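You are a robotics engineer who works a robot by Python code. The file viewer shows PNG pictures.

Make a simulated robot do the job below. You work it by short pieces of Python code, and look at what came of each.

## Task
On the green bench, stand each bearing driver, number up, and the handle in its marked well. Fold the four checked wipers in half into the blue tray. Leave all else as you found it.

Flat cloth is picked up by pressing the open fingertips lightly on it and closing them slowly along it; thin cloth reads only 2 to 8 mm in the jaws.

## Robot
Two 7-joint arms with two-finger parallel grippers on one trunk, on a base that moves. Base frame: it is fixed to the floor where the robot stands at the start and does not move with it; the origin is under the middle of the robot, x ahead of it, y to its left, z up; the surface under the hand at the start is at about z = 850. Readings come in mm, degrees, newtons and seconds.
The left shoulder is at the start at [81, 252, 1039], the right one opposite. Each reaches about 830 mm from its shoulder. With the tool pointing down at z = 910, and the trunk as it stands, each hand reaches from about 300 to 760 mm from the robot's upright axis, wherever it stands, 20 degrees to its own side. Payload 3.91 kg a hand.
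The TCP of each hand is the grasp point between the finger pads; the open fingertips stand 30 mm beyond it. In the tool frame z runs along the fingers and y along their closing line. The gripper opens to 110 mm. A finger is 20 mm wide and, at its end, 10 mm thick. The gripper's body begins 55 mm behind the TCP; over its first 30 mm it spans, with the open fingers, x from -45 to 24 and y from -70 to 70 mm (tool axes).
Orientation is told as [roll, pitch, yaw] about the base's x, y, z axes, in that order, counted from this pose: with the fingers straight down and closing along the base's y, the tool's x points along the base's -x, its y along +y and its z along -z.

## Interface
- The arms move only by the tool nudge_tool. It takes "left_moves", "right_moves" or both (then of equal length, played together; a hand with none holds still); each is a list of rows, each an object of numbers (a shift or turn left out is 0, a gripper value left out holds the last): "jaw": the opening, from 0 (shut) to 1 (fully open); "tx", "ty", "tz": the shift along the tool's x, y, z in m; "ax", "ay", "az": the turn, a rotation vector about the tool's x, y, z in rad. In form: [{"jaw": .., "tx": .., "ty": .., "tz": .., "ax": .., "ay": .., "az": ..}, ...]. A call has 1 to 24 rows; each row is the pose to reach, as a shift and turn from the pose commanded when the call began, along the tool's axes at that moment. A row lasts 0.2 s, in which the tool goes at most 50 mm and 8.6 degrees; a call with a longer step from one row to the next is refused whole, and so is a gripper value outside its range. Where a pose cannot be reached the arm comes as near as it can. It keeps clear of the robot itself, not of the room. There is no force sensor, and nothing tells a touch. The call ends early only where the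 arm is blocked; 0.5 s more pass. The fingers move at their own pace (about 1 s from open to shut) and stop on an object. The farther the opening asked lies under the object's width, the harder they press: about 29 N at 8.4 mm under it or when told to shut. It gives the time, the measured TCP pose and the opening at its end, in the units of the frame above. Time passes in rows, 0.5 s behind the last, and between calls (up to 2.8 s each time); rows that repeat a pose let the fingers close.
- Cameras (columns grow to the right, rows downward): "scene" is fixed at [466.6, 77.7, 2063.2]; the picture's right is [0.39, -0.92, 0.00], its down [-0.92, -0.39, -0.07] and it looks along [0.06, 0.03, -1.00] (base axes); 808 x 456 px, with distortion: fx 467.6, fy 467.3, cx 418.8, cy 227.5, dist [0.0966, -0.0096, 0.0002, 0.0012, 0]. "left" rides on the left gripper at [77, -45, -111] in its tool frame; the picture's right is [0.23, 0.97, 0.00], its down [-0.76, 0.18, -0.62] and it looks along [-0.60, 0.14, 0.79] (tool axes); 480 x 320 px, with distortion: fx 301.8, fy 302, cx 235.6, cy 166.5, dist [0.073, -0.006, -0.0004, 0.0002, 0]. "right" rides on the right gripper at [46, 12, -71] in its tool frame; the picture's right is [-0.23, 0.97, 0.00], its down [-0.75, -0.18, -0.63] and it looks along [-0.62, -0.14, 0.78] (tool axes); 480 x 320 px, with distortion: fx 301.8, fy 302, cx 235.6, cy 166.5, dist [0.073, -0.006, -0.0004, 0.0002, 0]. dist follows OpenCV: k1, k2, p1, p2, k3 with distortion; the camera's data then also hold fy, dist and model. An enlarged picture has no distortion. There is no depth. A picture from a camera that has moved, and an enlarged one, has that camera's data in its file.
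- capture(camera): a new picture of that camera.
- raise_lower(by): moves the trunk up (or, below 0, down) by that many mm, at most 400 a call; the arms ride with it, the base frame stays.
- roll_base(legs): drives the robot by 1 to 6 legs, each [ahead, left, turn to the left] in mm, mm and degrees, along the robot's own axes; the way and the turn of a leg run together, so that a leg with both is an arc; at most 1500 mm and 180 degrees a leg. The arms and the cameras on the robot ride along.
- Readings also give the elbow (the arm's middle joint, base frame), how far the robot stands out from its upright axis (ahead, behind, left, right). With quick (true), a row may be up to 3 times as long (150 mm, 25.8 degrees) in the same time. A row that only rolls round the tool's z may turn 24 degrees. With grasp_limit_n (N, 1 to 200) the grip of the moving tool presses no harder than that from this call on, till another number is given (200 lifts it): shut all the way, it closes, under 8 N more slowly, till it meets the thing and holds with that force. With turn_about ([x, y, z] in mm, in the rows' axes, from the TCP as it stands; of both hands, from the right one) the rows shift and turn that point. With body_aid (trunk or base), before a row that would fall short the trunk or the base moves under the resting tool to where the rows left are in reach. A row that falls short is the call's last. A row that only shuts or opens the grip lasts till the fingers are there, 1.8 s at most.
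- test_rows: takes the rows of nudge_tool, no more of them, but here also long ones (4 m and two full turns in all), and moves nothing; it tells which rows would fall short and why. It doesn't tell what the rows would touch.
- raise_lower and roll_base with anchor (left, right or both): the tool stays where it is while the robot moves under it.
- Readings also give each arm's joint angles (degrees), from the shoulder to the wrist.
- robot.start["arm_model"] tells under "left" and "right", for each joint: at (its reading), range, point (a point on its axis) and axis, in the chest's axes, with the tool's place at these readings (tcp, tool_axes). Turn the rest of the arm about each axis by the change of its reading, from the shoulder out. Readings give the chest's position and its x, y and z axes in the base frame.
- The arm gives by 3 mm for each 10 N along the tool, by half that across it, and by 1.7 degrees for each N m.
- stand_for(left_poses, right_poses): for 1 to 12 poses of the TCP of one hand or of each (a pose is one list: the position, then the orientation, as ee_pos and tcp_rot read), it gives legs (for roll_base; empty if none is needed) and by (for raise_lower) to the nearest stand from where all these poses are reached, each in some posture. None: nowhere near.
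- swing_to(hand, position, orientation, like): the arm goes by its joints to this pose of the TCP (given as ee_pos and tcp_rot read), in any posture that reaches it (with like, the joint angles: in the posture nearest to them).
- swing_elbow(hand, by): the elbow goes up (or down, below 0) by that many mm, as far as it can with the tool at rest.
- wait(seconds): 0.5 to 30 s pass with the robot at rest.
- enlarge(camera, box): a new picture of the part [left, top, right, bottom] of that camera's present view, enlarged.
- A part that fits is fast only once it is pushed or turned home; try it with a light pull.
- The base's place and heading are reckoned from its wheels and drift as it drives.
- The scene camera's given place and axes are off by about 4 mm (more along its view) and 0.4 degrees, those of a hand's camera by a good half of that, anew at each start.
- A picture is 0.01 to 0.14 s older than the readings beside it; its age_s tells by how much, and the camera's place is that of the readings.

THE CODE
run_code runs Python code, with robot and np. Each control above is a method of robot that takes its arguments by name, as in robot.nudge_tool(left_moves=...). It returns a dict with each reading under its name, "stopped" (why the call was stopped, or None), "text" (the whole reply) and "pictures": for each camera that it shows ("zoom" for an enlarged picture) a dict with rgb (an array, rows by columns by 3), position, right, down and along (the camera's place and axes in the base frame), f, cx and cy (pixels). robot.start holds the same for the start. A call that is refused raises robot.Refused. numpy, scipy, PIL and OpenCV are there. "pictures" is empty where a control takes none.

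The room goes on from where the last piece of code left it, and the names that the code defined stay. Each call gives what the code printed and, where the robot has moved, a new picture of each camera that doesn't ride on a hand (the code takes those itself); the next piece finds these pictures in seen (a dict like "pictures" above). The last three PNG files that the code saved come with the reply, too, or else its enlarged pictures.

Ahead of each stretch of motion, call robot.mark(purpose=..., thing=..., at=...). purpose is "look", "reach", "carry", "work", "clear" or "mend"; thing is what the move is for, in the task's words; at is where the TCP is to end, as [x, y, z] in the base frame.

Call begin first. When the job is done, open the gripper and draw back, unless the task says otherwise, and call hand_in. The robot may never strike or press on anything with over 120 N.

Request:
begin()

```text
The code runs in /workdir/runs/start0.
t: 0.0
left_ee_pos: [569.5, 180.0, 1044.4]
left_tcp_rot: [0.1, -0.4, -0.3]
left_gripper_width: 109.9
left_joint angles: [137.5, 29.5, -77.1, 79.7, -81.4, 111.1, -127.2]
left_elbow: [374.2, 390.2, 1118.0]
right_ee_pos: [386.7, -191.7, 1071.4]
right_tcp_rot: [-0.1, 0.6, 0.0]
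right_gripper_width: 109.9
right_joint angles: [138.6, 43.0, -64.7, 117.3, -61.1, 115.1, -96.5]
right_elbow: [330.1, -459.2, 1118.9]
trunk travel left (down, up): [-300.0, 214.0]
robot x, y, heading: [-0.3, -1.0, 0.1]
stands out: [620.0, 320.0, 470.0, 530.0]
chest position: [63.9, -0.1, 1049.8]
chest axes: [[0.8328, 0.0, -0.5536], [0.0, 1.0, 0.0], [0.5536, 0.0, 0.8328]]
at 0 s; pictures: scene
```

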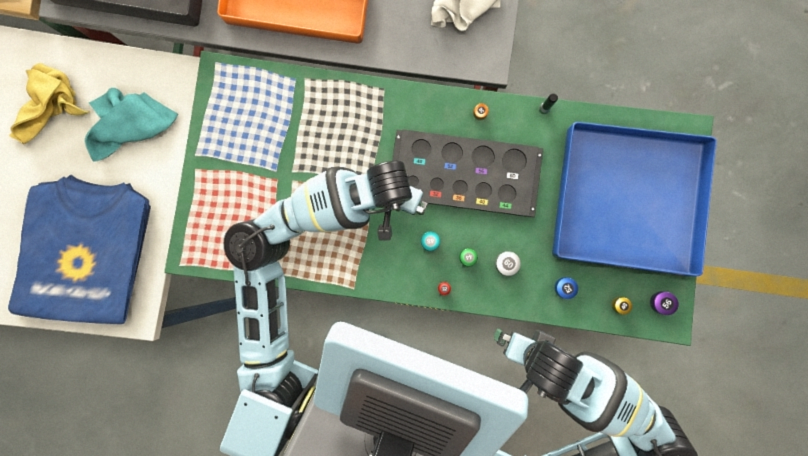

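```python
import pprint, os
from PIL import Image
s=robot.start
for k,v in s.items():
    if k not in('pictures',): print(k, v if k!='text' else '')
for k,v in s['pictures'].items(): print(k,{a:b for a,b in v.items() if a!='rgb'})
z=robot.enlarge(camera='scene',box=[385,115,555,225])
print({a:b for a,b in z['pictures']['zoom'].items() if a!='rgb'}, z['pictures']['zoom']['rgb'].shape)
z2=robot.enlarge(camera='scene',box=[410,215,550,310])
z3=robot.enlarge(camera='scene',box=[545,245,700,335])
```

```text
stopped None
text 
t 0.0
left_ee_pos [569.5, 180.0, 1044.4]
left_tcp_rot [0.1, -0.4, -0.3]
left_gripper_width 109.9
left_joint angles [137.5, 29.5, -77.1, 79.7, -81.4, 111.1, -127.2]
left_elbow [374.2, 390.2, 1118.0]
right_ee_pos [386.7, -191.7, 1071.4]
right_tcp_rot [-0.1, 0.6, 0.0]
right_gripper_width 109.9
right_joint angles [138.6, 43.0, -64.7, 117.3, -61.1, 115.1, -96.5]
right_elbow [330.1, -459.2, 1118.9]
trunk travel left (down, up) [-300.0, 214.0]
robot x, y, heading [-0.3, -1.0, 0.1]
stands out [620.0, 320.0, 470.0, 530.0]
chest position [63.9, -0.1, 1049.8]
chest axes [[0.8328, 0.0, -0.5536], [0.0, 1.0, 0.0], [0.5536, 0.0, 0.8328]]
arm_model {'left': {'at': [137.5, 29.47, -77.14, 79.72, -81.36, 111.09, -127.16], 'range': [[-66.0, 170.0], [-23.0, 147.0], [-147.0, 147.0], [2.0, 144.0], [-164.0, 164.0], [-115.0, 115.0], [-172.0, 172.0]], 'point': [[20.0, 182.0, 0.0], [20.0, 252.0, 0.0], [78.7, 301.1, 64.1], [220.5, 390.3, 228.8], [262.8, 335.9, 305.0], [317.6, 179.7, 432.5], [348.4, 179.8, 387.0]], 'axis': [[0.0, -1.0, 0.0], [-0.7373, 0.0, 0.6755], [-0.5881, -0.492, -0.6419], [0.7928, -0.1938, -0.5779], [-0.2623, 0.7474, -0.6104], [0.663, 0.5992, 0.4488], [-0.5599, -0.0011, 0.8286]], 'slides': [False, False, False, False, False, False, False], 'tcp': [424.0, 180.0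, 275.1], 'tool_axes': [[-0.8286, 0.006, -0.5599], [0.0044, 1.0, 0.0043], [0.5599, 0.0011, -0.8286]]}, 'right': {'at': [138.61, 42.95, -64.72, 117.27, -61.07, 115.13, -96.53], 'range': [[-66.0, 170.0], [-23.0, 147.0], [-147.0, 147.0], [2.0, 144.0], [-164.0, 164.0], [-115.0, 115.0], [-172.0, 172.0]], 'point': [[20.0, -182.0, 0.0], [20.0, -252.0, 0.0], [68.3, -320.0, 54.8], [183.6, -458.9, 205.1], [183.6, -379.5, 270.3], [153.4, -191.4, 356.0], [183.4, -191.5, 309.9]], 'axis': [[0.0, -1.0, 0.0], [0.7503, 0.0, -0.6611], [0.4839, -0.6814, 0.5491], [-0.8708, -0.3125, 0.3795], [-0.1443, 0.9005, 0.4103], [-0.8326, 0.1135, -0.5421], [0.5454, -0.0022, -0.8382]], 'slides': [False, False, False, False, False, False, False], 'tcp': [257.0, -191.8, 196.7], 'tool_axes': [[-0.8382, -0.0001, -0.5454], [0.0011, 1.0, -0.002], [0.5454, -0.0022, -0.8382]]}}
scene {'position': array([ 466.6,   77.7, 2063.2]), 'right': array([ 0.3881, -0.9216,  0.    ]), 'down': array([-0.9194, -0.3872, -0.0693]), 'along': array([ 0.0639,  0.0269, -0.9976]), 'f': 467.6, 'cx': 418.8, 'cy': 227.5, 'fy': 467.3, 'dist': array([ 0.0966, -0.0096,  0.0002,  0.0012,  0.    ]), 'model': 'radial', 'age_s': 0.1}
right {'position': array([ 341.6, -180.7, 1142.9]), 'right': array([ 0.2278,  0.9736, -0.0067]), 'down': array([ 0.7614, -0.1738,  0.6245]), 'along': array([ 0.6069, -0.1474, -0.7811]), 'f': 301.8, 'cx': 235.6, 'cy': 166.5, 'fy': 302.0, 'dist': array([ 0.073 , -0.006 , -0.0004,  0.0002,  0.    ]), 'model': 'radial', 'age_s': 0.104}
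left {'position': array([ 491.2,  135.7, 1153.9]), 'right': array([-0.2264,  0.974 , -0.0057]), 'down': array([0.7611, 0.1806, 0.623 ]), 'along': array([ 0.6078,  0.1367, -0.7823]), 'f': 301.8, 'cx': 235.6, 'cy': 166.5, 'fy': 302.0, 'dist': array([ 0.073 , -0.006 , -0.0004,  0.0002,  0.    ]), 'model': 'radial', 'age_s': 0.091}
{'position': array([ 466.6,   77.7, 2063.2]), 'right': array([ 0.3881, -0.9216,  0.    ]), 'down': array([-0.9194, -0.3872, -0.0693]), 'along': array([ 0.0639,  0.0269, -0.9976]), 'f': 1945.1, 'cx': 193.4, 'cy': 465.5, 'age_s': 0.1} (455, 808, 3)
at 0 s; pictures: 002_zoom.png, 003_zoom.png, 004_zoom.png
```

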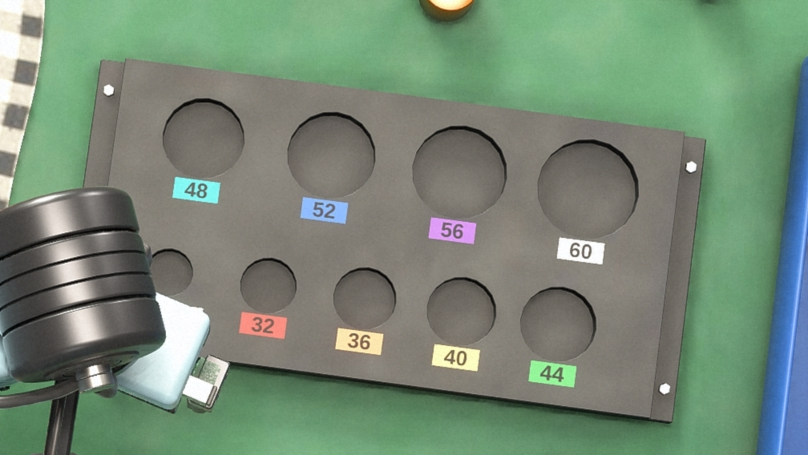

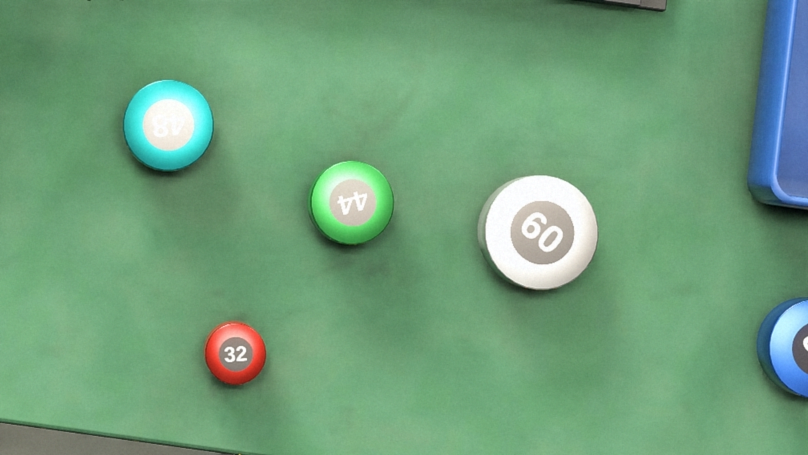

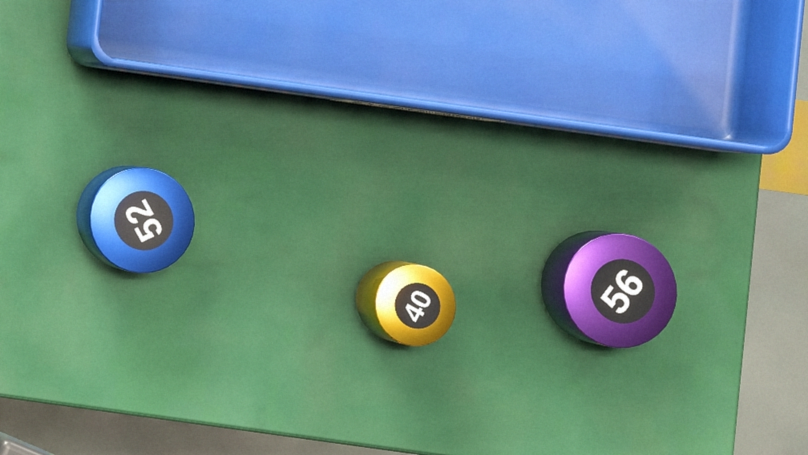

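```python
def sv(p,name,scale=1):
    im=Image.fromarray(p['rgb'] if isinstance(p,dict) else p)
    if scale!=1: im=im.resize((int(im.width*scale),int(im.height*scale)),Image.LANCZOS)
    im.save(name)
z4=robot.enlarge(camera='scene',box=[455,75,585,135])
sv(z4['pictures']['zoom'],'a.png')
l=robot.capture(camera='left'); r=robot.capture(camera='right')
sv(l['pictures']['left'],'b.png',2); sv(r['pictures']['right'],'c.png',2)
print(l['text'])
```

```text
taken
at 0 s; pictures: a.png, b.png, c.png
```

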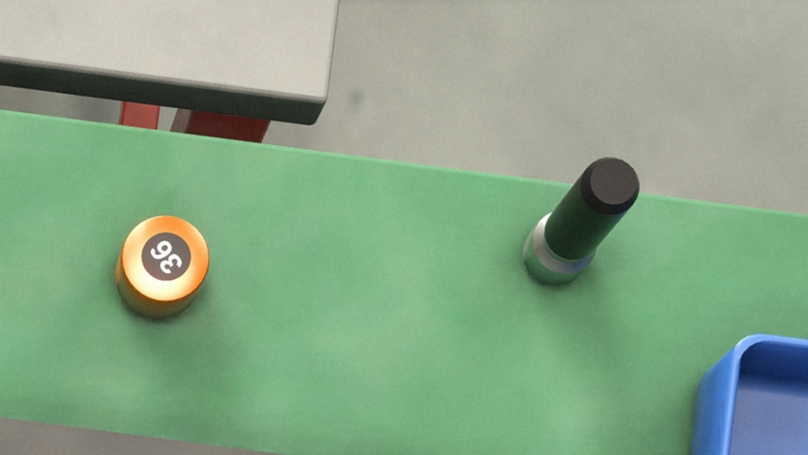

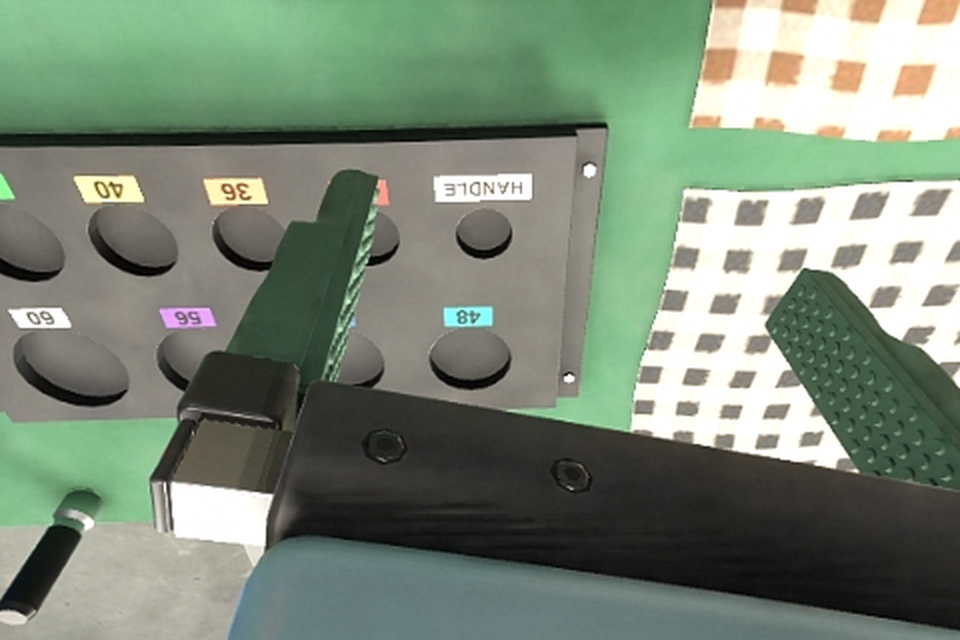

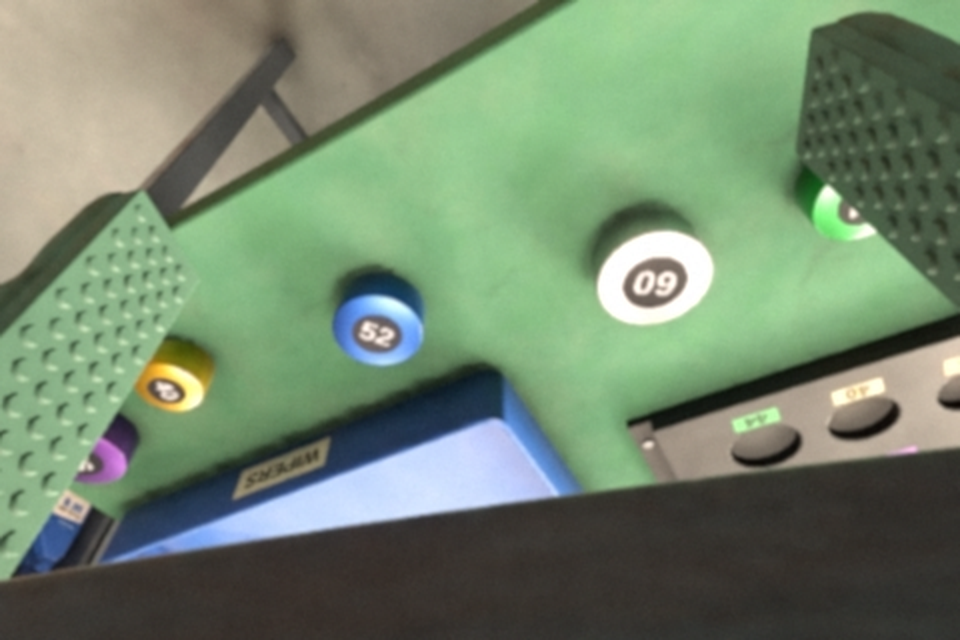

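```python
import cv2
from scipy.spatial.transform import Rotation as Rot
from scipy.optimize import least_squares
np.set_printoptions(precision=1,suppress=True,linewidth=160)
def ray(p,u,v):
    if 'dist' in p and p.get('dist') is not None:
        K=np.array([[p['f'],0,p['cx']],[0,p.get('fy',p['f']),p['cy']],[0,0,1]])
        x,y=cv2.undistortPoints(np.array([[[u,v]]],float),K,np.array(p['dist'],float))[0,0]
    else:
        x=(u-p['cx'])/p['f']; y=(v-p['cy'])/p['f']
    d=np.array(p['along'])+x*np.array(p['right'])+y*np.array(p['down'])
    return np.array(p['position'],float),d/np.linalg.norm(d)
def at(p,u,v,z):
    o,d=ray(p,u,v); return o+d*(z-o[2])/d[2]
def proj(p,P):
    P=np.atleast_2d(np.array(P,float))-p['position']
    x=P@p['right']/(P@p['along']); y=P@p['down']/(P@p['along'])
    if 'dist' in p and p.get('dist') is not None:
        k1,k2,p1,p2,k3=p['dist']; r2=x*x+y*y; g=1+k1*r2+k2*r2**2+k3*r2**3
        x,y=x*g+2*p1*x*y+p2*(r2+2*x*x), y*g+p1*(r2+2*y*y)+2*p2*x*y
    return np.stack([p['cx']+p['f']*x,p['cy']+p.get('fy',p['f'])*y],1)
def tri(obs):
    A=np.zeros((3,3));b=np.zeros(3)
    for p,u,v in obs:
        o,d=ray(p,u,v);M=np.eye(3)-np.outer(d,d);A+=M;b+=M@o
    X=np.linalg.solve(A,b)
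    return X,[float(np.linalg.norm(np.cross(X-ray(p,u,v)[0],ray(p,u,v)[1]))) for p,u,v in obs]
def zoom(cam,box): return robot.enlarge(camera=cam,box=box)['pictures']['zoom']
S0=s['pictures']['scene']; L0=l['pictures']['left']; R0=r['pictures']['right']
Zb=z['pictures']['zoom'];Z2=z2['pictures']['zoom'];Z3=z3['pictures']['zoom'];Z4=z4['pictures']['zoom']
Zw1=zoom('scene',[175,50,405,185]); Zw2=zoom('scene',[160,160,400,300]); Zt=zoom('scene',[490,110,760,290])
sv(Zw1,'a.png',1.5);sv(Zw2,'b.png',1.5);sv(Zt,'c.png',1.5)
```

```text
at 0 s; pictures: a.png, b.png, c.png
```

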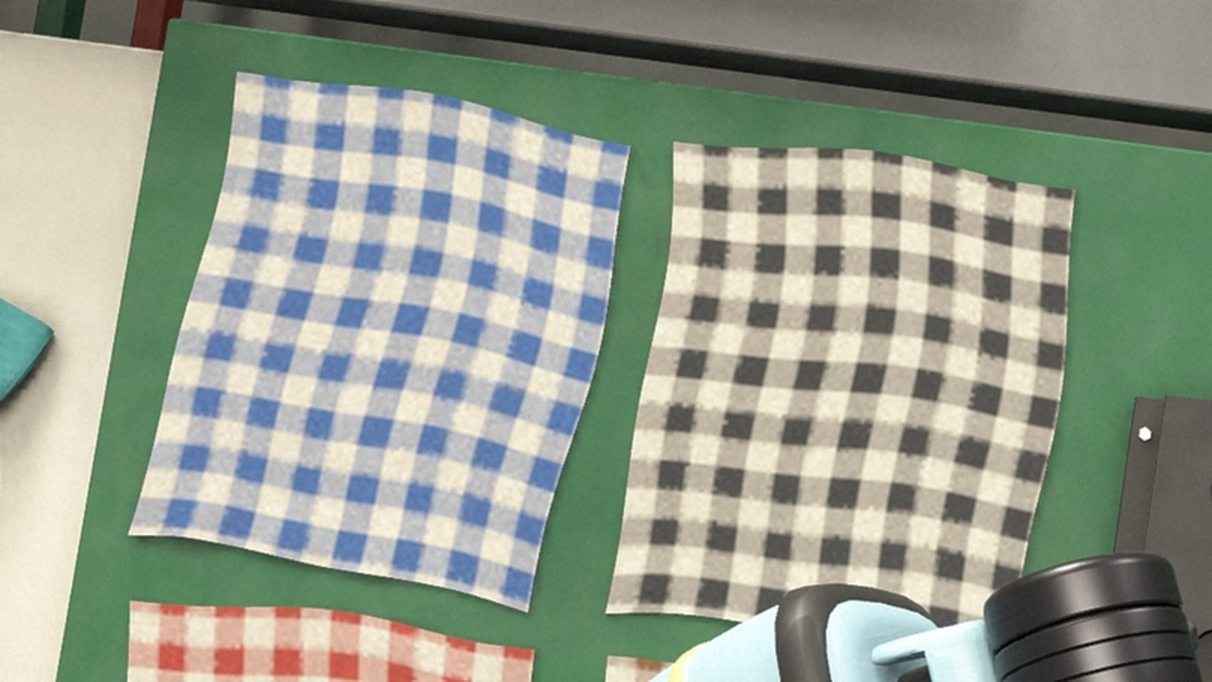

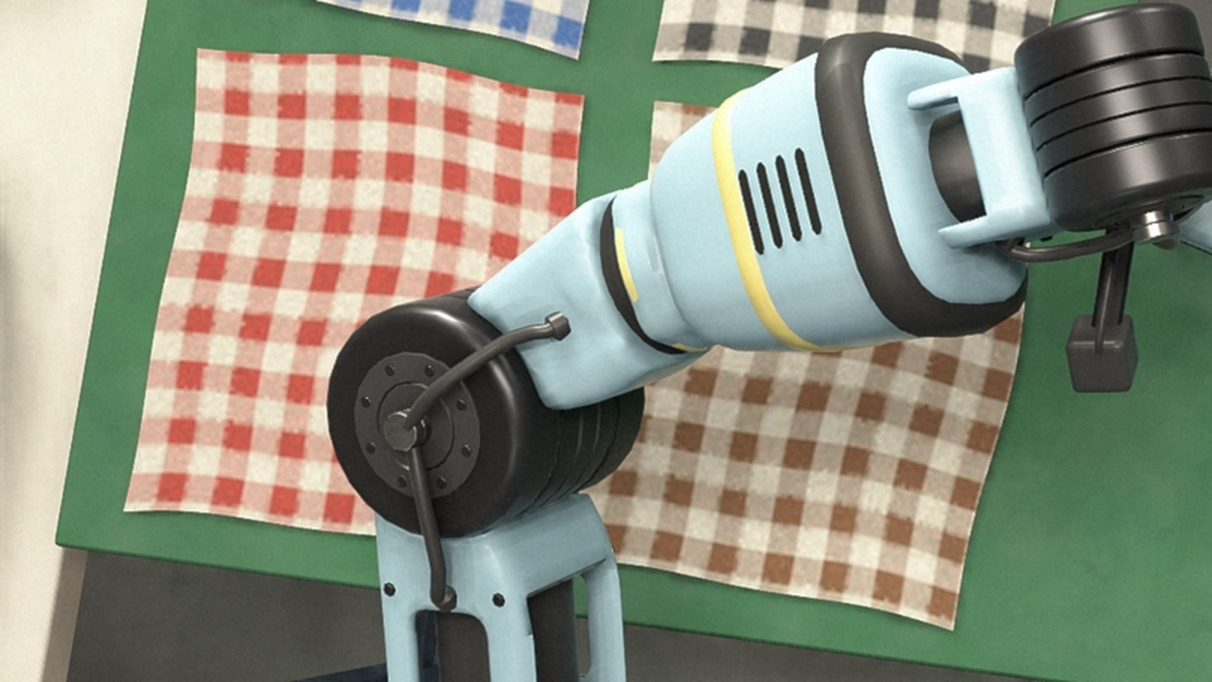

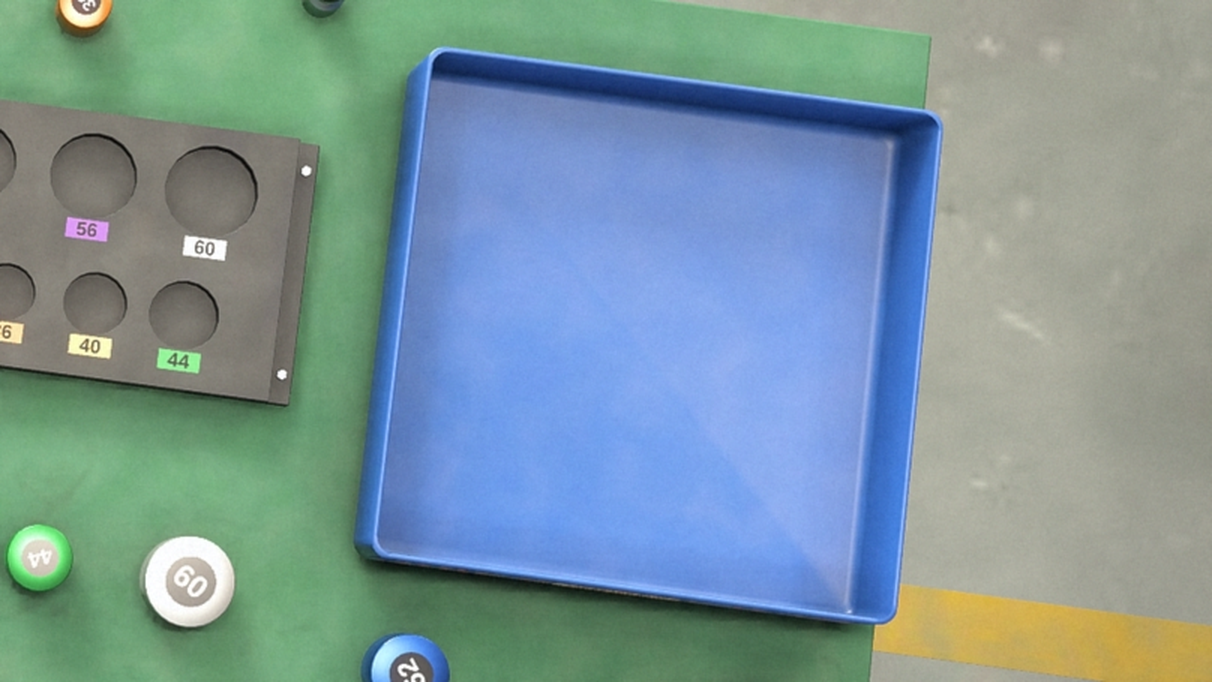

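```python
# left cam picture coordinates were 2x
def h2(u,v): return (u-0.5)/2,(v-0.5)/2
print('bolt near-left?', tri([(Zb,109,90),(L0,*h2(569,378))]))
print('48 label',tri([(Zb,196,190),(L0,*h2(468,317))]))
print('56 label',tri([(Zb,452,230),(L0,*h2(188,317))]))
print('60 label',tri([(Zb,580,250),(L0,*h2(40,318))]))
print('36 label',tri([(Zb,359,341),(L0,*h2(234,191))]))
print('40 label',tri([(Zb,455,357),(L0,*h2(109,189))]),tri([(Zb,455,357),(R0,*h2(858,392))]))
print('44 label',tri([(Zb,552,374),(R0,*h2(756,421))]))
print('bolt',tri([(Zb,665,388),(R0,*h2(649,443))]))
print('60 top',tri([(Z2,542,232),(R0,*h2(655,283))]))
print('52 top',tri([(Z3,143,220),(R0,*h2(376,334))]))
print('40 top',tri([(Z3,417,305),(R0,*h2(167,390))]))
print('handle top',tri([(Z4,611,185),(L0,*h2(15,616))]))
print('black wiper corner',tri([(Zw1,1075/1.5,190/1.5)]+[(L0,*h2(632,430))]))
for n,(u,v) in dict(fl=(170,18)).items(): print(at(Zw1,u/1.5,v/1.5,850))
print('near left',at(Zw2,56/1.5,544/1.5,850),'far right',at(Zt,931/1.5,37/1.5,850),'near right',at(S0,691,344,850))
ZL1=zoom('left',[0,50,180,210]);ZL2=zoom('left',[170,40,370,220]);ZR=zoom('right',[140,80,400,260])
sv(ZL1,'a.png',2);sv(ZL2,'b.png',2);sv(ZR,'c.png',2)
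print(ZL1['rgb'].shape,ZL2['rgb'].shape,ZR['rgb'].shape)
```

```text
bolt near-left? (array([738.9, 253.2, 864.1]), [3.2056022976434786, 3.205602297643423])
48 label (array([701.7, 177.9, 868.4]), [2.7902508082551014, 2.7902508082551516])
56 label (array([741.7,  19.4, 865.2]), [0.7978874364947756, 0.7978874364947006])
60 label (array([759.7, -59.3, 868.2]), [0.14038328983258547, 0.14038328983247544])
36 label (array([655.4,  45.6, 860.7]), [0.3721114937189484, 0.3721114937188249])
40 label (array([668.6, -13.6, 863.2]), [0.21290558270329163, 0.2129055827034091]) (array([667. , -10.2, 857.8]), [4.393069822094785, 4.393069822094946])
44 label (array([681.1, -69.8, 857.8]), [4.256601908849832, 4.256601908849824])
bolt (array([ 702.9, -138.9,  846.3]), [5.148980382195794, 5.14898038219574])
60 top (array([ 545.1, -131.6,  869.1]), [4.281532556630766, 4.28153255663067])
52 top (array([ 547.8, -292.5,  862.1]), [2.9443951341067542, 2.944395134106716])
40 top (array([ 562.5, -436.4,  860.1]), [1.8400475695585776, 1.8400475695585277])
handle top (array([952.5, -67.4, 945.8]), [1.3860633274382737, 1.3860633274381473])
black wiper corner (array([866.6, 361.1, 774.5]), [9.840912975335966, 9.840912975335966])
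[749.  808.7 850. ]
near left [190.6 657.  850. ] far right [1095.7 -469.7  850. ] near right [ 539.1 -620.4  850. ]
(320, 480, 3) (320, 480, 3) (320, 480, 3)
at 0 s; pictures: a.png, b.png, c.png
```

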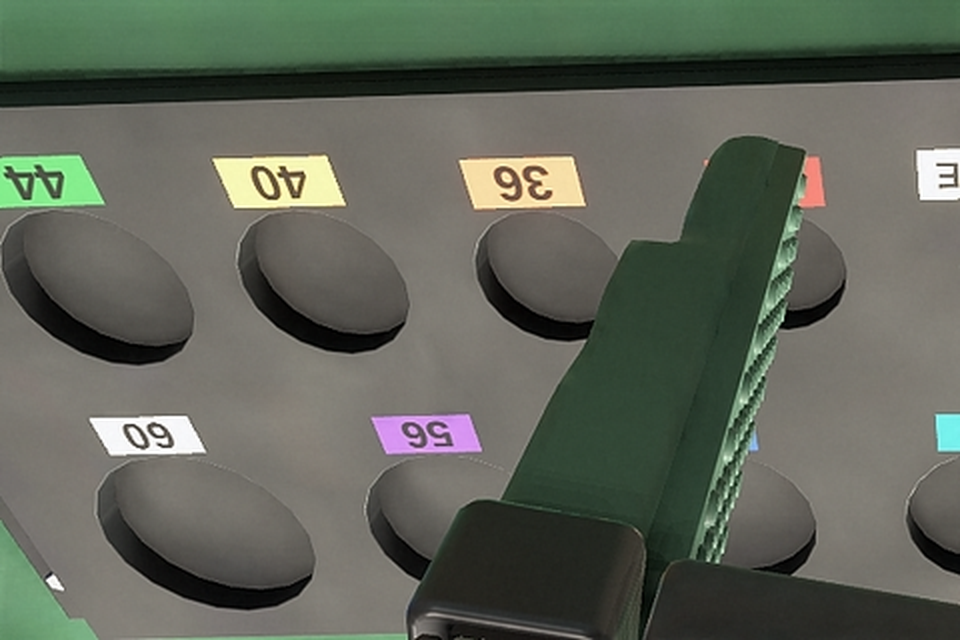

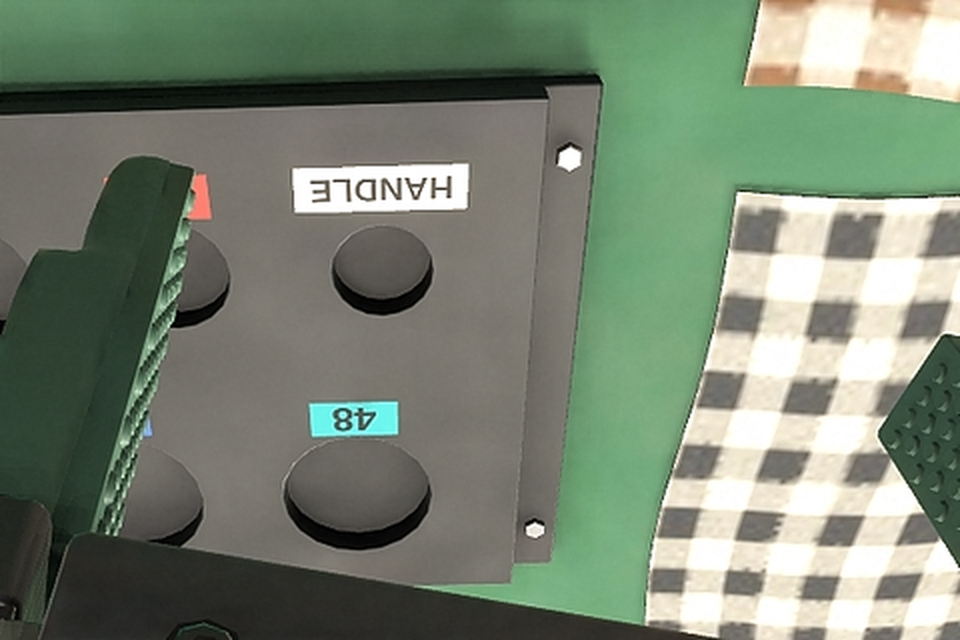

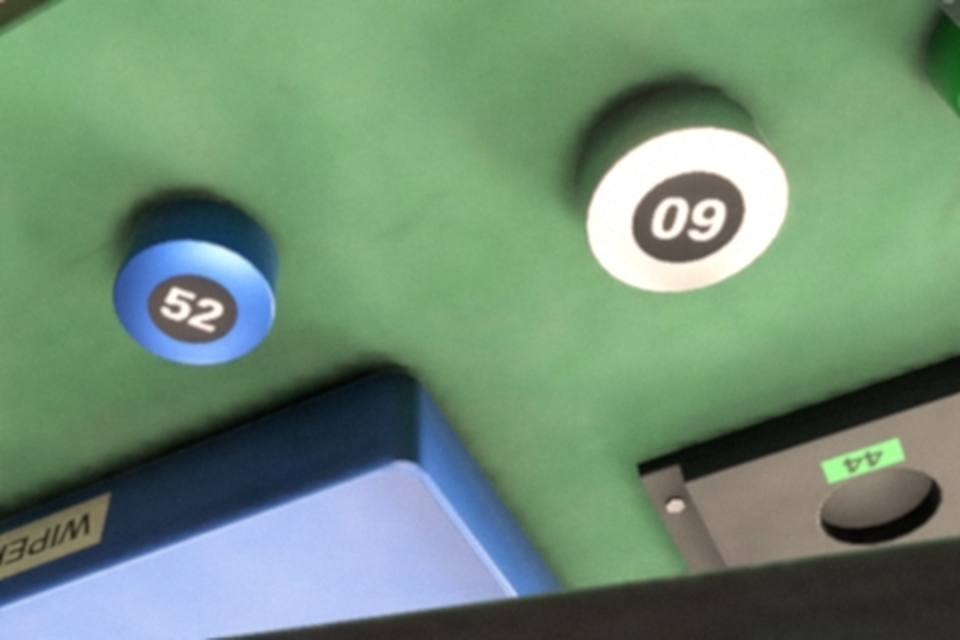

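```python
from scipy.ndimage import map_coordinates, gaussian_filter
np.set_printoptions(precision=2,suppress=True,linewidth=160)
def circ(c,r,n=72,a0=0,a1=360):
    a=np.radians(np.linspace(a0,a1,n,endpoint=False)); return np.stack([c[0]+r*np.cos(a),c[1]+r*np.sin(a),np.full(n,c[2])],1)
def samp(img,uv):
    return np.stack([map_coordinates(img[...,k],[uv[...,1],uv[...,0]],order=1,mode='nearest') for k in range(3)],-1)
def edgepts(p,c,r,w=3,n=90,a0=0,a1=360,sig=0.8,thr=8):
    img=gaussian_filter(p['rgb'].astype(float),(sig,sig,0))
    a=np.radians(np.linspace(a0,a1,n,endpoint=False)); rs=np.linspace(r-w,r+w,61); out=[]
    for t in a:
        P=np.stack([c[0]+rs*np.cos(t),c[1]+rs*np.sin(t),np.full(len(rs),c[2])],1)
        uv=proj(p,P)
        if uv.min()<1 or uv[:,0].max()>img.shape[1]-2 or uv[:,1].max()>img.shape[0]-2: continue
        v=samp(img,uv); g=np.linalg.norm(np.gradient(v,axis=0),axis=1)/np.linalg.norm(uv[1]-uv[0])
        g=gaussian_filter(g,1.5)
        i=np.argmax(g[2:-2])+2
        if g[i]>thr and 2<i<len(rs)-3: out.append(uv[i])
    return np.array(out)
def fitc(p,pts,z,c0,r0,fixr=False):
    W=np.array([at(p,u,v,z) for u,v in pts])[:,:2]
    f=(lambda x:np.linalg.norm(W-x[:2],axis=1)-(r0 if fixr else x[2]))
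    x=np.array([c0[0],c0[1],r0])
    for sc in (1,0.3,0.15): x=least_squares(f,x,loss='cauchy',f_scale=sc).x
    res=f(x); return x,np.median(abs(res)),np.mean(abs(res)<0.4)
def findc(p,c,r,w=3,**k):
    c=np.array(c,float)
    for ww in (w,w*0.6,w*0.4):
        pts=edgepts(p,c,r,ww,**k); x,e,fr=fitc(p,pts,c[2],c,r); c[:2]=x[:2]; r=x[2]
    return c,r,e,fr,pts
def ortho(p,c,z,half=100,res=4,ang=15.3):
    t=np.radians(ang); v=np.array([np.cos(t),np.sin(t)]); u=np.array([np.sin(t),-np.cos(t)])
    hx,hy=(half,half) if np.isscalar(half) else half
    a=np.arange(-hx,hx,1/res); b=np.arange(hy,-hy,-1/res); A,B=np.meshgrid(a,b)
    P=np.stack([c[0]+A*u[0]+B*v[0],c[1]+A*u[1]+B*v[1],np.full(A.shape,z)],-1)
    uv=proj(p,P.reshape(-1,3)).reshape(A.shape+(2,)).astype(np.float32)
    return cv2.remap(p['rgb'],uv[...,0],uv[...,1],cv2.INTER_CUBIC)
drv={48:(Z2,168,125),44:(Z2,352,203),60:(Z2,542,232),32:(Z2,236,354),52:(Z3,143,220),40:(Z3,417,305),56:(Z3,622,291),36:(Z4,166,257)}
D0={}
for n,(p,u,v) in drv.items():
    c,rr,e,fr,_=findc(p,at(p,u,v,870),n/2,2.5)
    D0[n]=c; print(n,c,round(2*rr,2),round(e,2),round(fr,2),'z for nominal',round(p['position'][2]-(p['position'][2]-870)*n/2/rr,1))
wl={48:(204,138),52:(331,156),56:(459,172),60:(588,189),32:(268,285),36:(364,299),40:(461,311),44:(558,324)}
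W0={}
for n,(u,v) in wl.items():
    c,rr,e,fr,_=findc(Zb,at(Zb,u,v,863),n/2+1,2.5,thr=2)
    W0[n]=c; print('well',n,c,round(2*rr,2),round(e,2),round(fr,2))
for n,(u,v) in {60:(688,217),52:(192,309)}.items():
    c,rr,e,fr,_=findc(ZR,at(ZR,u/2,v/2,870),n/2,3,thr=3); print('R',n,c,2*rr,e,fr,'z for nominal',round(ZR['position'][2]-(ZR['position'][2]-870)*n/2/rr,1))
sv(ortho(L0,(700,60),863,(200,110),3),'a.png'); sv(ortho(Zb,(700,60),863,(200,110),3),'b.png')
```

```text
48 [522.89  69.44 870.  ] 47.44 0.19 0.94 z for nominal 855.9
44 [522.86 -36.66 870.  ] 43.67 0.14 0.81 z for nominal 861.0
60 [ 547.14 -134.58  870.  ] 59.78 0.15 0.89 z for nominal 865.6
32 [425.21  -9.95 870.  ] 32.12 0.11 0.89 z for nominal 874.6
52 [ 546.99 -292.65  870.  ] 51.88 0.08 0.98 z for nominal 867.3
40 [ 560.62 -432.91  870.  ] 39.94 0.08 0.98 z for nominal 868.3
56 [ 606.74 -524.05  870.  ] 56.14 0.09 0.99 z for nominal 872.9
36 [885.27  79.28 870.  ] 35.46 0.06 1.0 z for nominal 852.0
well 48 [735.11 184.23 863.  ] 51.09 0.15 0.82
well 52 [756.34 106.42 863.  ] 55.05 0.12 0.91
well 56 [777.52  28.43 863.  ] 59.01 0.13 0.86
well 60 [798.79 -49.61 863.  ] 63.05 0.15 0.9
well 32 [665.12 111.02 863.  ] 35.11 0.12 0.88
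well 36 [680.99  52.62 863.  ] 39.07 0.12 0.92
well 40 [696.92  -5.83 863.  ] 43.04 0.12 0.96
well 44 [712.81 -64.35 863.  ] 47.01 0.11 0.96
R 60 [ 540.1  -128.75  870.  ] 59.255131692561434 0.13301046413645423 0.9888888888888889 z for nominal 866.6
R 52 [ 540.35 -284.74  870.  ] 51.19822643525908 0.18272354572606986 0.8 z for nominal 865.7
at 0 s; pictures: a.png, b.png
```

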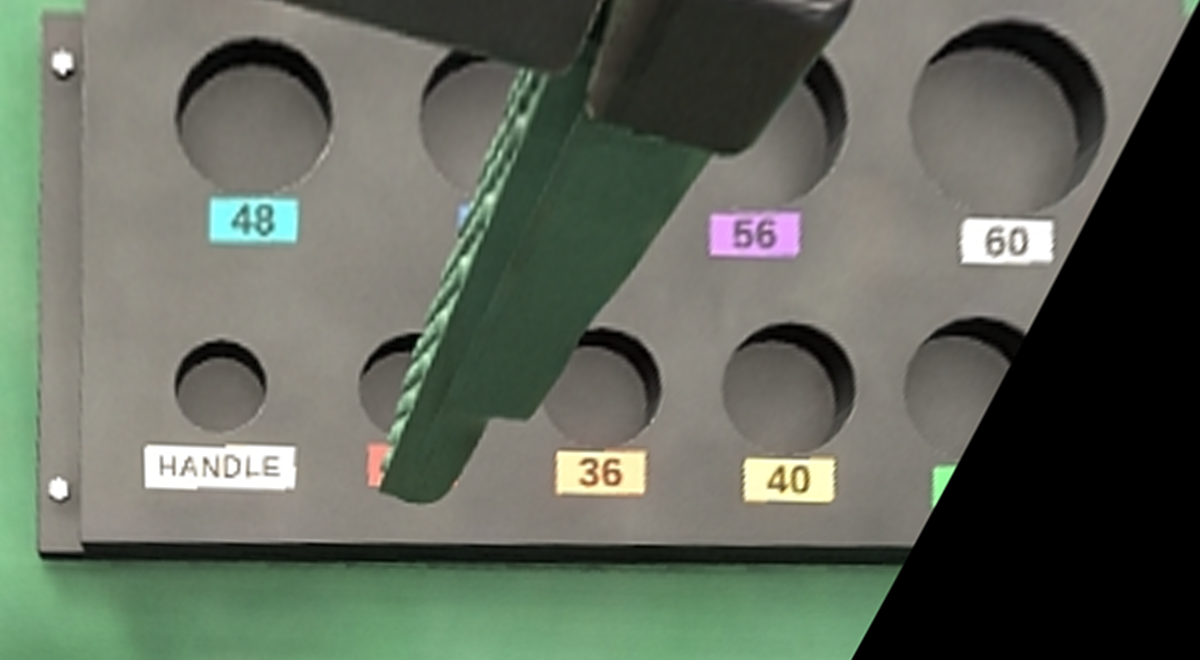

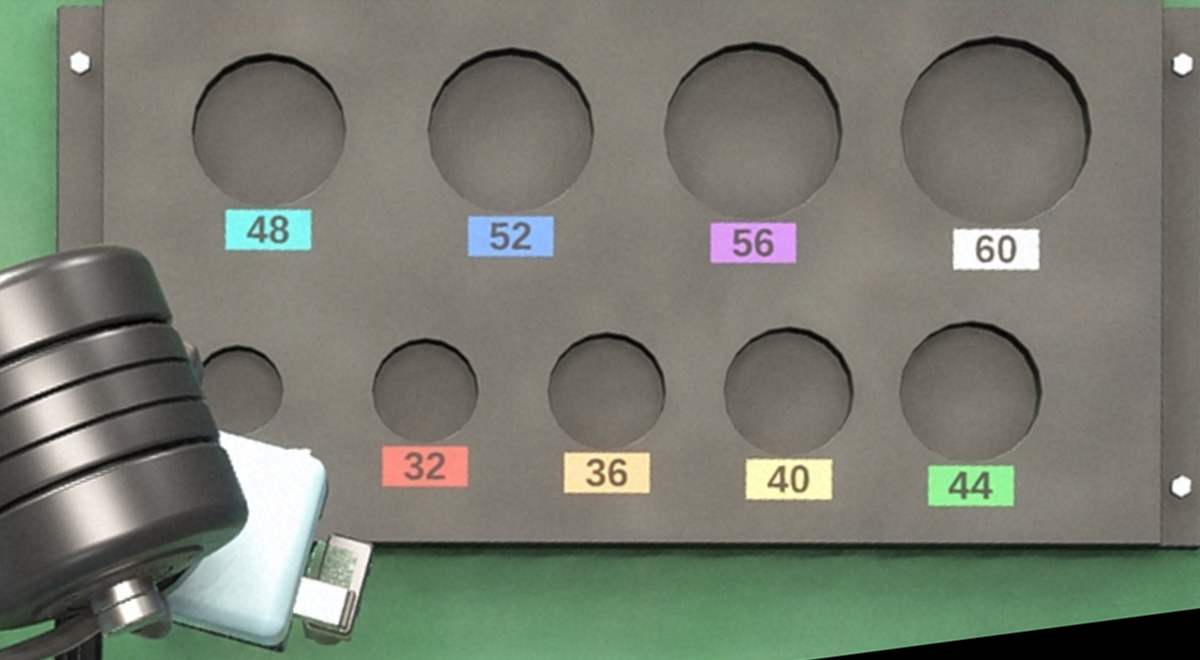

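```python
ang=np.degrees(np.arctan2(*(W0[60]-W0[48])[[0,1]]*np.array([1,-1]))); print('block angle',ang)
t=np.radians(ang); V=np.array([np.cos(t),np.sin(t),0]); U=np.array([np.sin(t),-np.cos(t),0]); EZ=np.array([0,0,1.])
for n in W0: print(n,(W0[n]-W0[48])@U,(W0[n]-W0[48])@V)
c,rr,e,fr,_=findc(Zb,at(Zb,170,272,863),14.5,2,a0=-110,a1=60,thr=2);print('handle well',c,2*rr,(c-W0[48])@U,(c-W0[48])@V)
for nm,p,(u,v),rr in [('48',ZL2,(357/2,493/2),25.5),('H',ZL2,(382/2,269/2),14.5),('60',ZL1,(205/2,532/2),31.5),('40',ZL1,(323/2,281/2),21.5),('44',ZL1,(97/2,287/2),23.5)]:
    c,r_,e,fr,pts=findc(p,at(p,u,v,873),rr,2,thr=2);print(nm,c,2*r_,e,fr)
def draw(p,curves,scale=2,col=(255,0,0)):
    im=cv2.resize(p['rgb'],None,fx=scale,fy=scale,interpolation=cv2.INTER_CUBIC).copy()
    for cu in curves:
        uv=(proj(p,cu)+0.5)*scale-0.5
        for q in uv:
            if abs(q).max()<1e4: cv2.circle(im,(int(round(q[0])),int(round(q[1]))),1,col,-1)
    return im
c60=at(ZR,688/2,217/2,866.6);c60,_,_,_,_=findc(ZR,c60,30,2,thr=3)
c52=at(ZR,192/2,309/2,865.7);c52,_,_,_,_=findc(ZR,c52,26,2,thr=3)
sv(draw(ZR,[circ(c60,30),circ(c60-[0,0,30],30),circ(c52,26),circ(c52-[0,0,30],26)],3),'a.png')
c48=findc(ZL2,at(ZL2,357/2,493/2,873),25.5,2,thr=2)[0]
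sv(draw(ZL2,[circ(c48,25.5),circ(c48-[0,0,12],25.5)],3),'b.png')
Zd=zoom('scene',[600,280,700,335])
sv(draw(Zd,[circ(D0[56],28),circ(D0[56]-[0,0,30],28),circ(D0[40],20),circ(D0[40]-[0,0,30],20)],1.6),'c.png')
```

```text
block angle 15.232696405676254
48 0.0 0.0
52 80.65080071777412 0.034686626153938374
56 161.46760029057054 -0.01961782582436341
60 242.35322942293098 -8.486941010946714e-15
32 52.24015415407073 -86.77078493354499
36 112.75861623569362 -86.79975610999284
40 173.33875390043863 -86.78792282173067
44 233.98517280063064 -86.83591568548742
handle well [648.86 171.23 863.  ] 29.848521185586513 -10.12326085402791 -86.63338188473811
48 [729.9  188.63 873.  ] 50.511663234743004 0.1416688048969199 0.9411764705882353
H [643.28 176.13 873.  ] 29.49874518658734 0.08167284919542261 0.9888888888888889
60 [793.43 -45.56 873.  ] 63.05628725890929 0.17338987446250087 0.8148148148148148
40 [690.79  -0.61 873.  ] 42.80685339521691 0.12682564745821878 0.9651162790697675
44 [706.53 -59.31 873.  ] 47.01121705903236 0.15428496639946943 0.935064935064935
at 0 s; pictures: a.png, b.png, c.png
```

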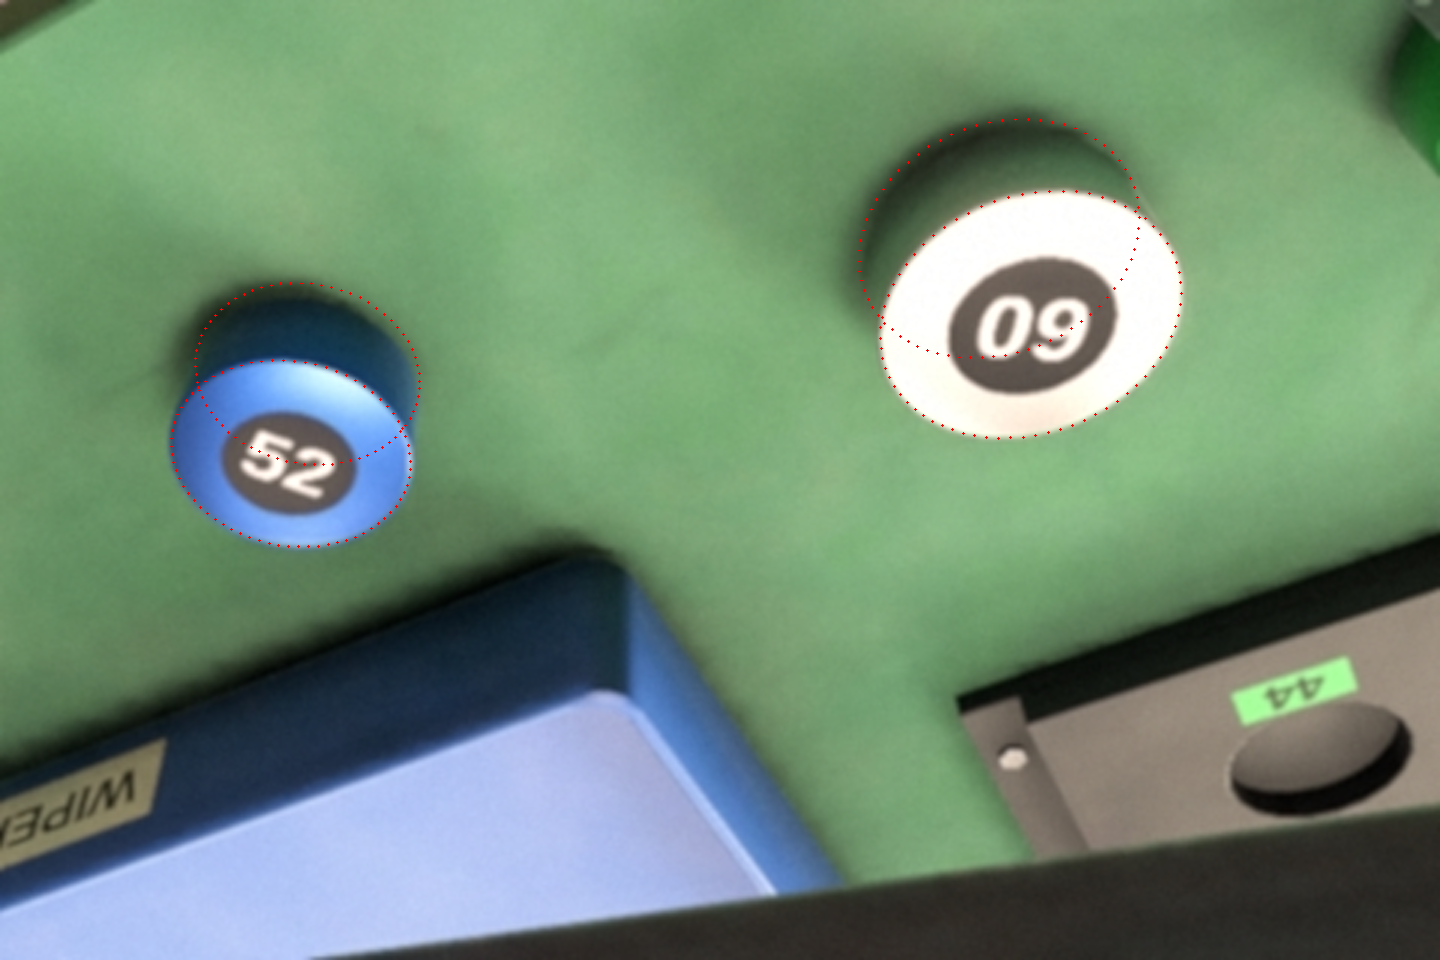

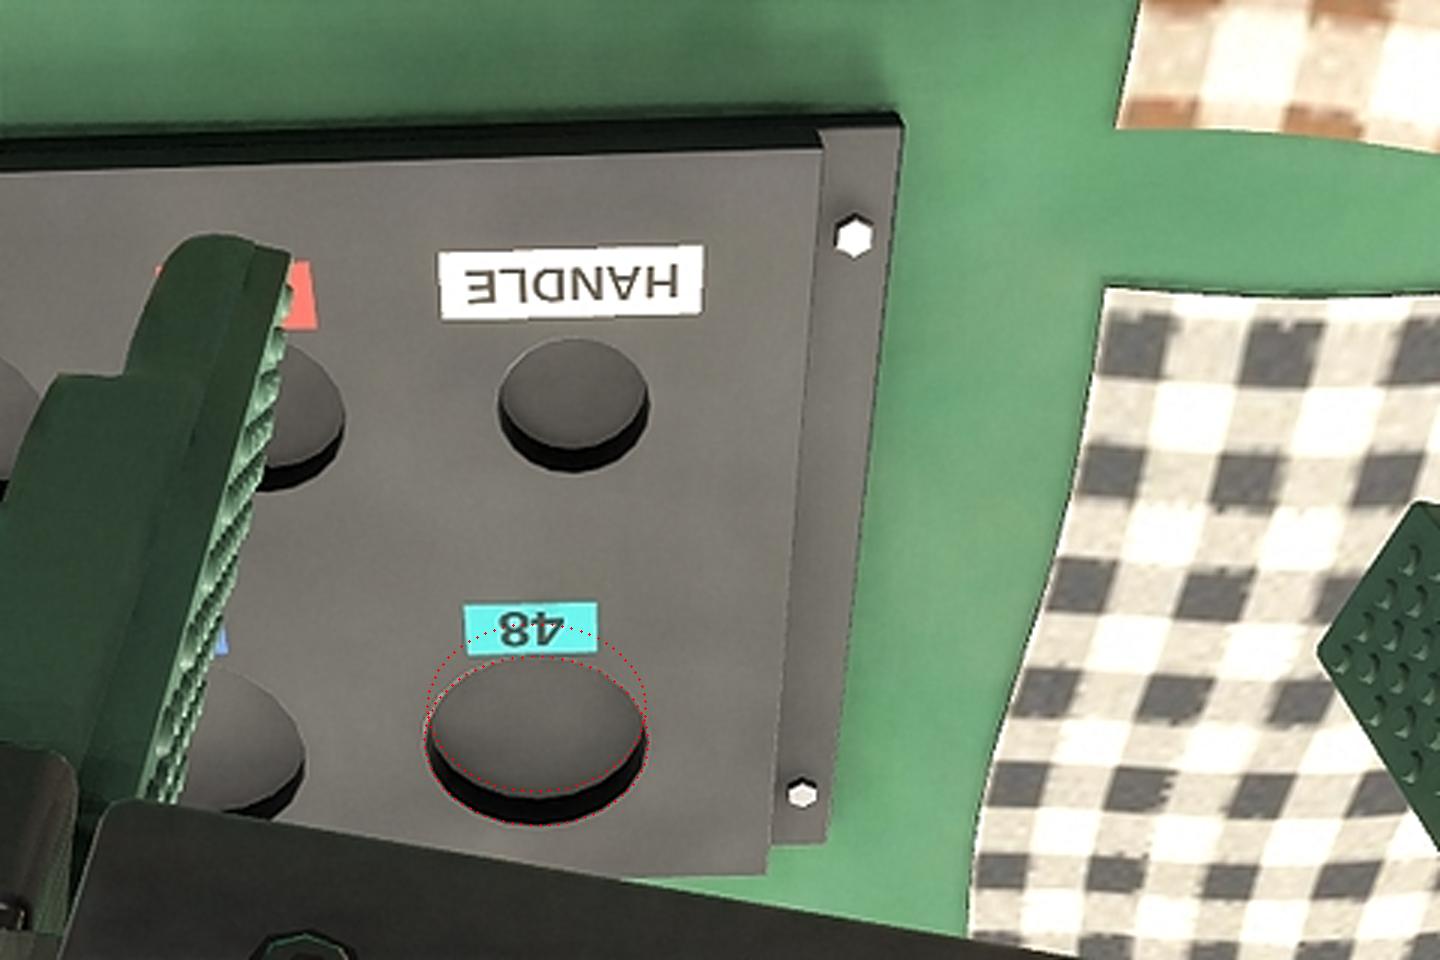

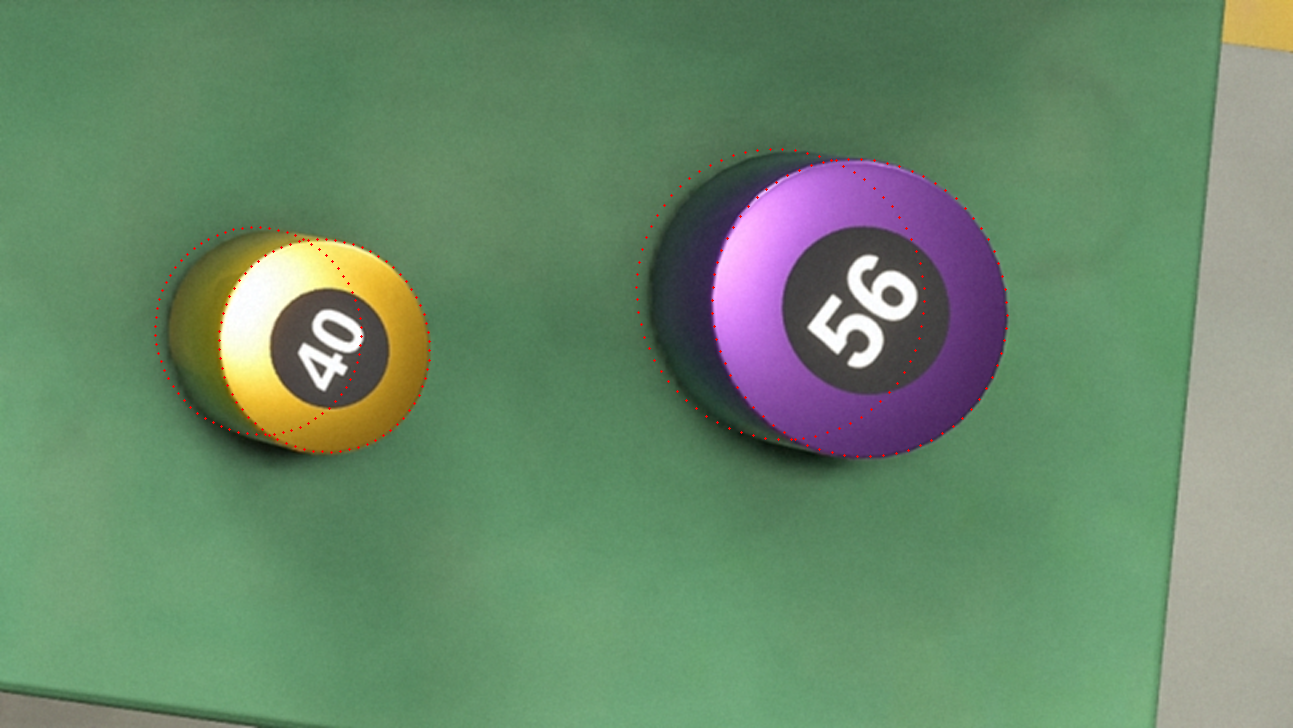

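```python
def P(p,yaw=15,z=None,pitch=0): return [float(p[0]),float(p[1]),float(z if z else p[2]),0,pitch,yaw]
for nm,kw in {
 '36L':dict(left_poses=[P((885,79),15,885)]),
 '36L tilt':dict(left_poses=[P((885,79),15,885,-20)]),
 'handleR':dict(right_poses=[P((945,-70),15,950)]),
 'handleR tilt':dict(right_poses=[P((945,-70),15,930,-45)]),
 'wellsL':dict(left_poses=[P(W0[n],15,890) for n in (48,52,32,36)]),
 'wellsR':dict(right_poses=[P(W0[n],15,890) for n in (52,56,60,40,44)]+[P(D0[56],15,885)]),
 'all':dict(left_poses=[P(W0[n],15,890) for n in (48,32,36)]+[P(D0[n],15,885) for n in (48,32,36)],right_poses=[P(W0[n],15,890) for n in (52,56,60,40,44)]+[P(D0[n],15,885) for n in (52,56,60,40,44)]),
 }.items():
    try: 
        o=robot.stand_for(**kw); print(nm,o['text'])
    except Exception as e: print(nm,e)
o=robot.test_rows(left_moves=[dict(tx=-0.315,ty=-0.1,tz=0.16)]); print(o['text'])
Zf=zoom('scene',[140,250,560,456]); sv(Zf,'a.png',1.5)
Zg=zoom('right',[40,0,300,170]); sv(Zg,'b.png',2)
```

```text
36L legs: [[225.0, -150.0, 0.0], [0.0, 0.0, -15.0]]
by: 0.0
36L tilt legs: [[225.0, -150.0, 0.0]]
by: 0.0
handleR legs: [[300.0, 75.0, 0.0], [0.0, 0.0, 15.0]]
by: 100.0
handleR tilt legs: [[225.0, 0.0, 0.0], [0.0, 0.0, 15.0]]
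by: 0.0
wellsL legs: [[225.0, 0.0, 0.0]]
by: 0.0
wellsR legs: [[225.0, 0.0, 0.0], [0.0, 0.0, 15.0]]
by: 0.0
all legs: None
by: None
left hand would fall short: row 1 (row 1: the arm is stretched; short by 213.0 mm and 0.0 degrees; no clear posture reaches the last pose from here; it does with the base 300.0 mm ahead and 0.0 to the left; with body_aid the robot looks for a place from which the rows are in reach)
at 0 s; pictures: scene, a.png, b.png
```

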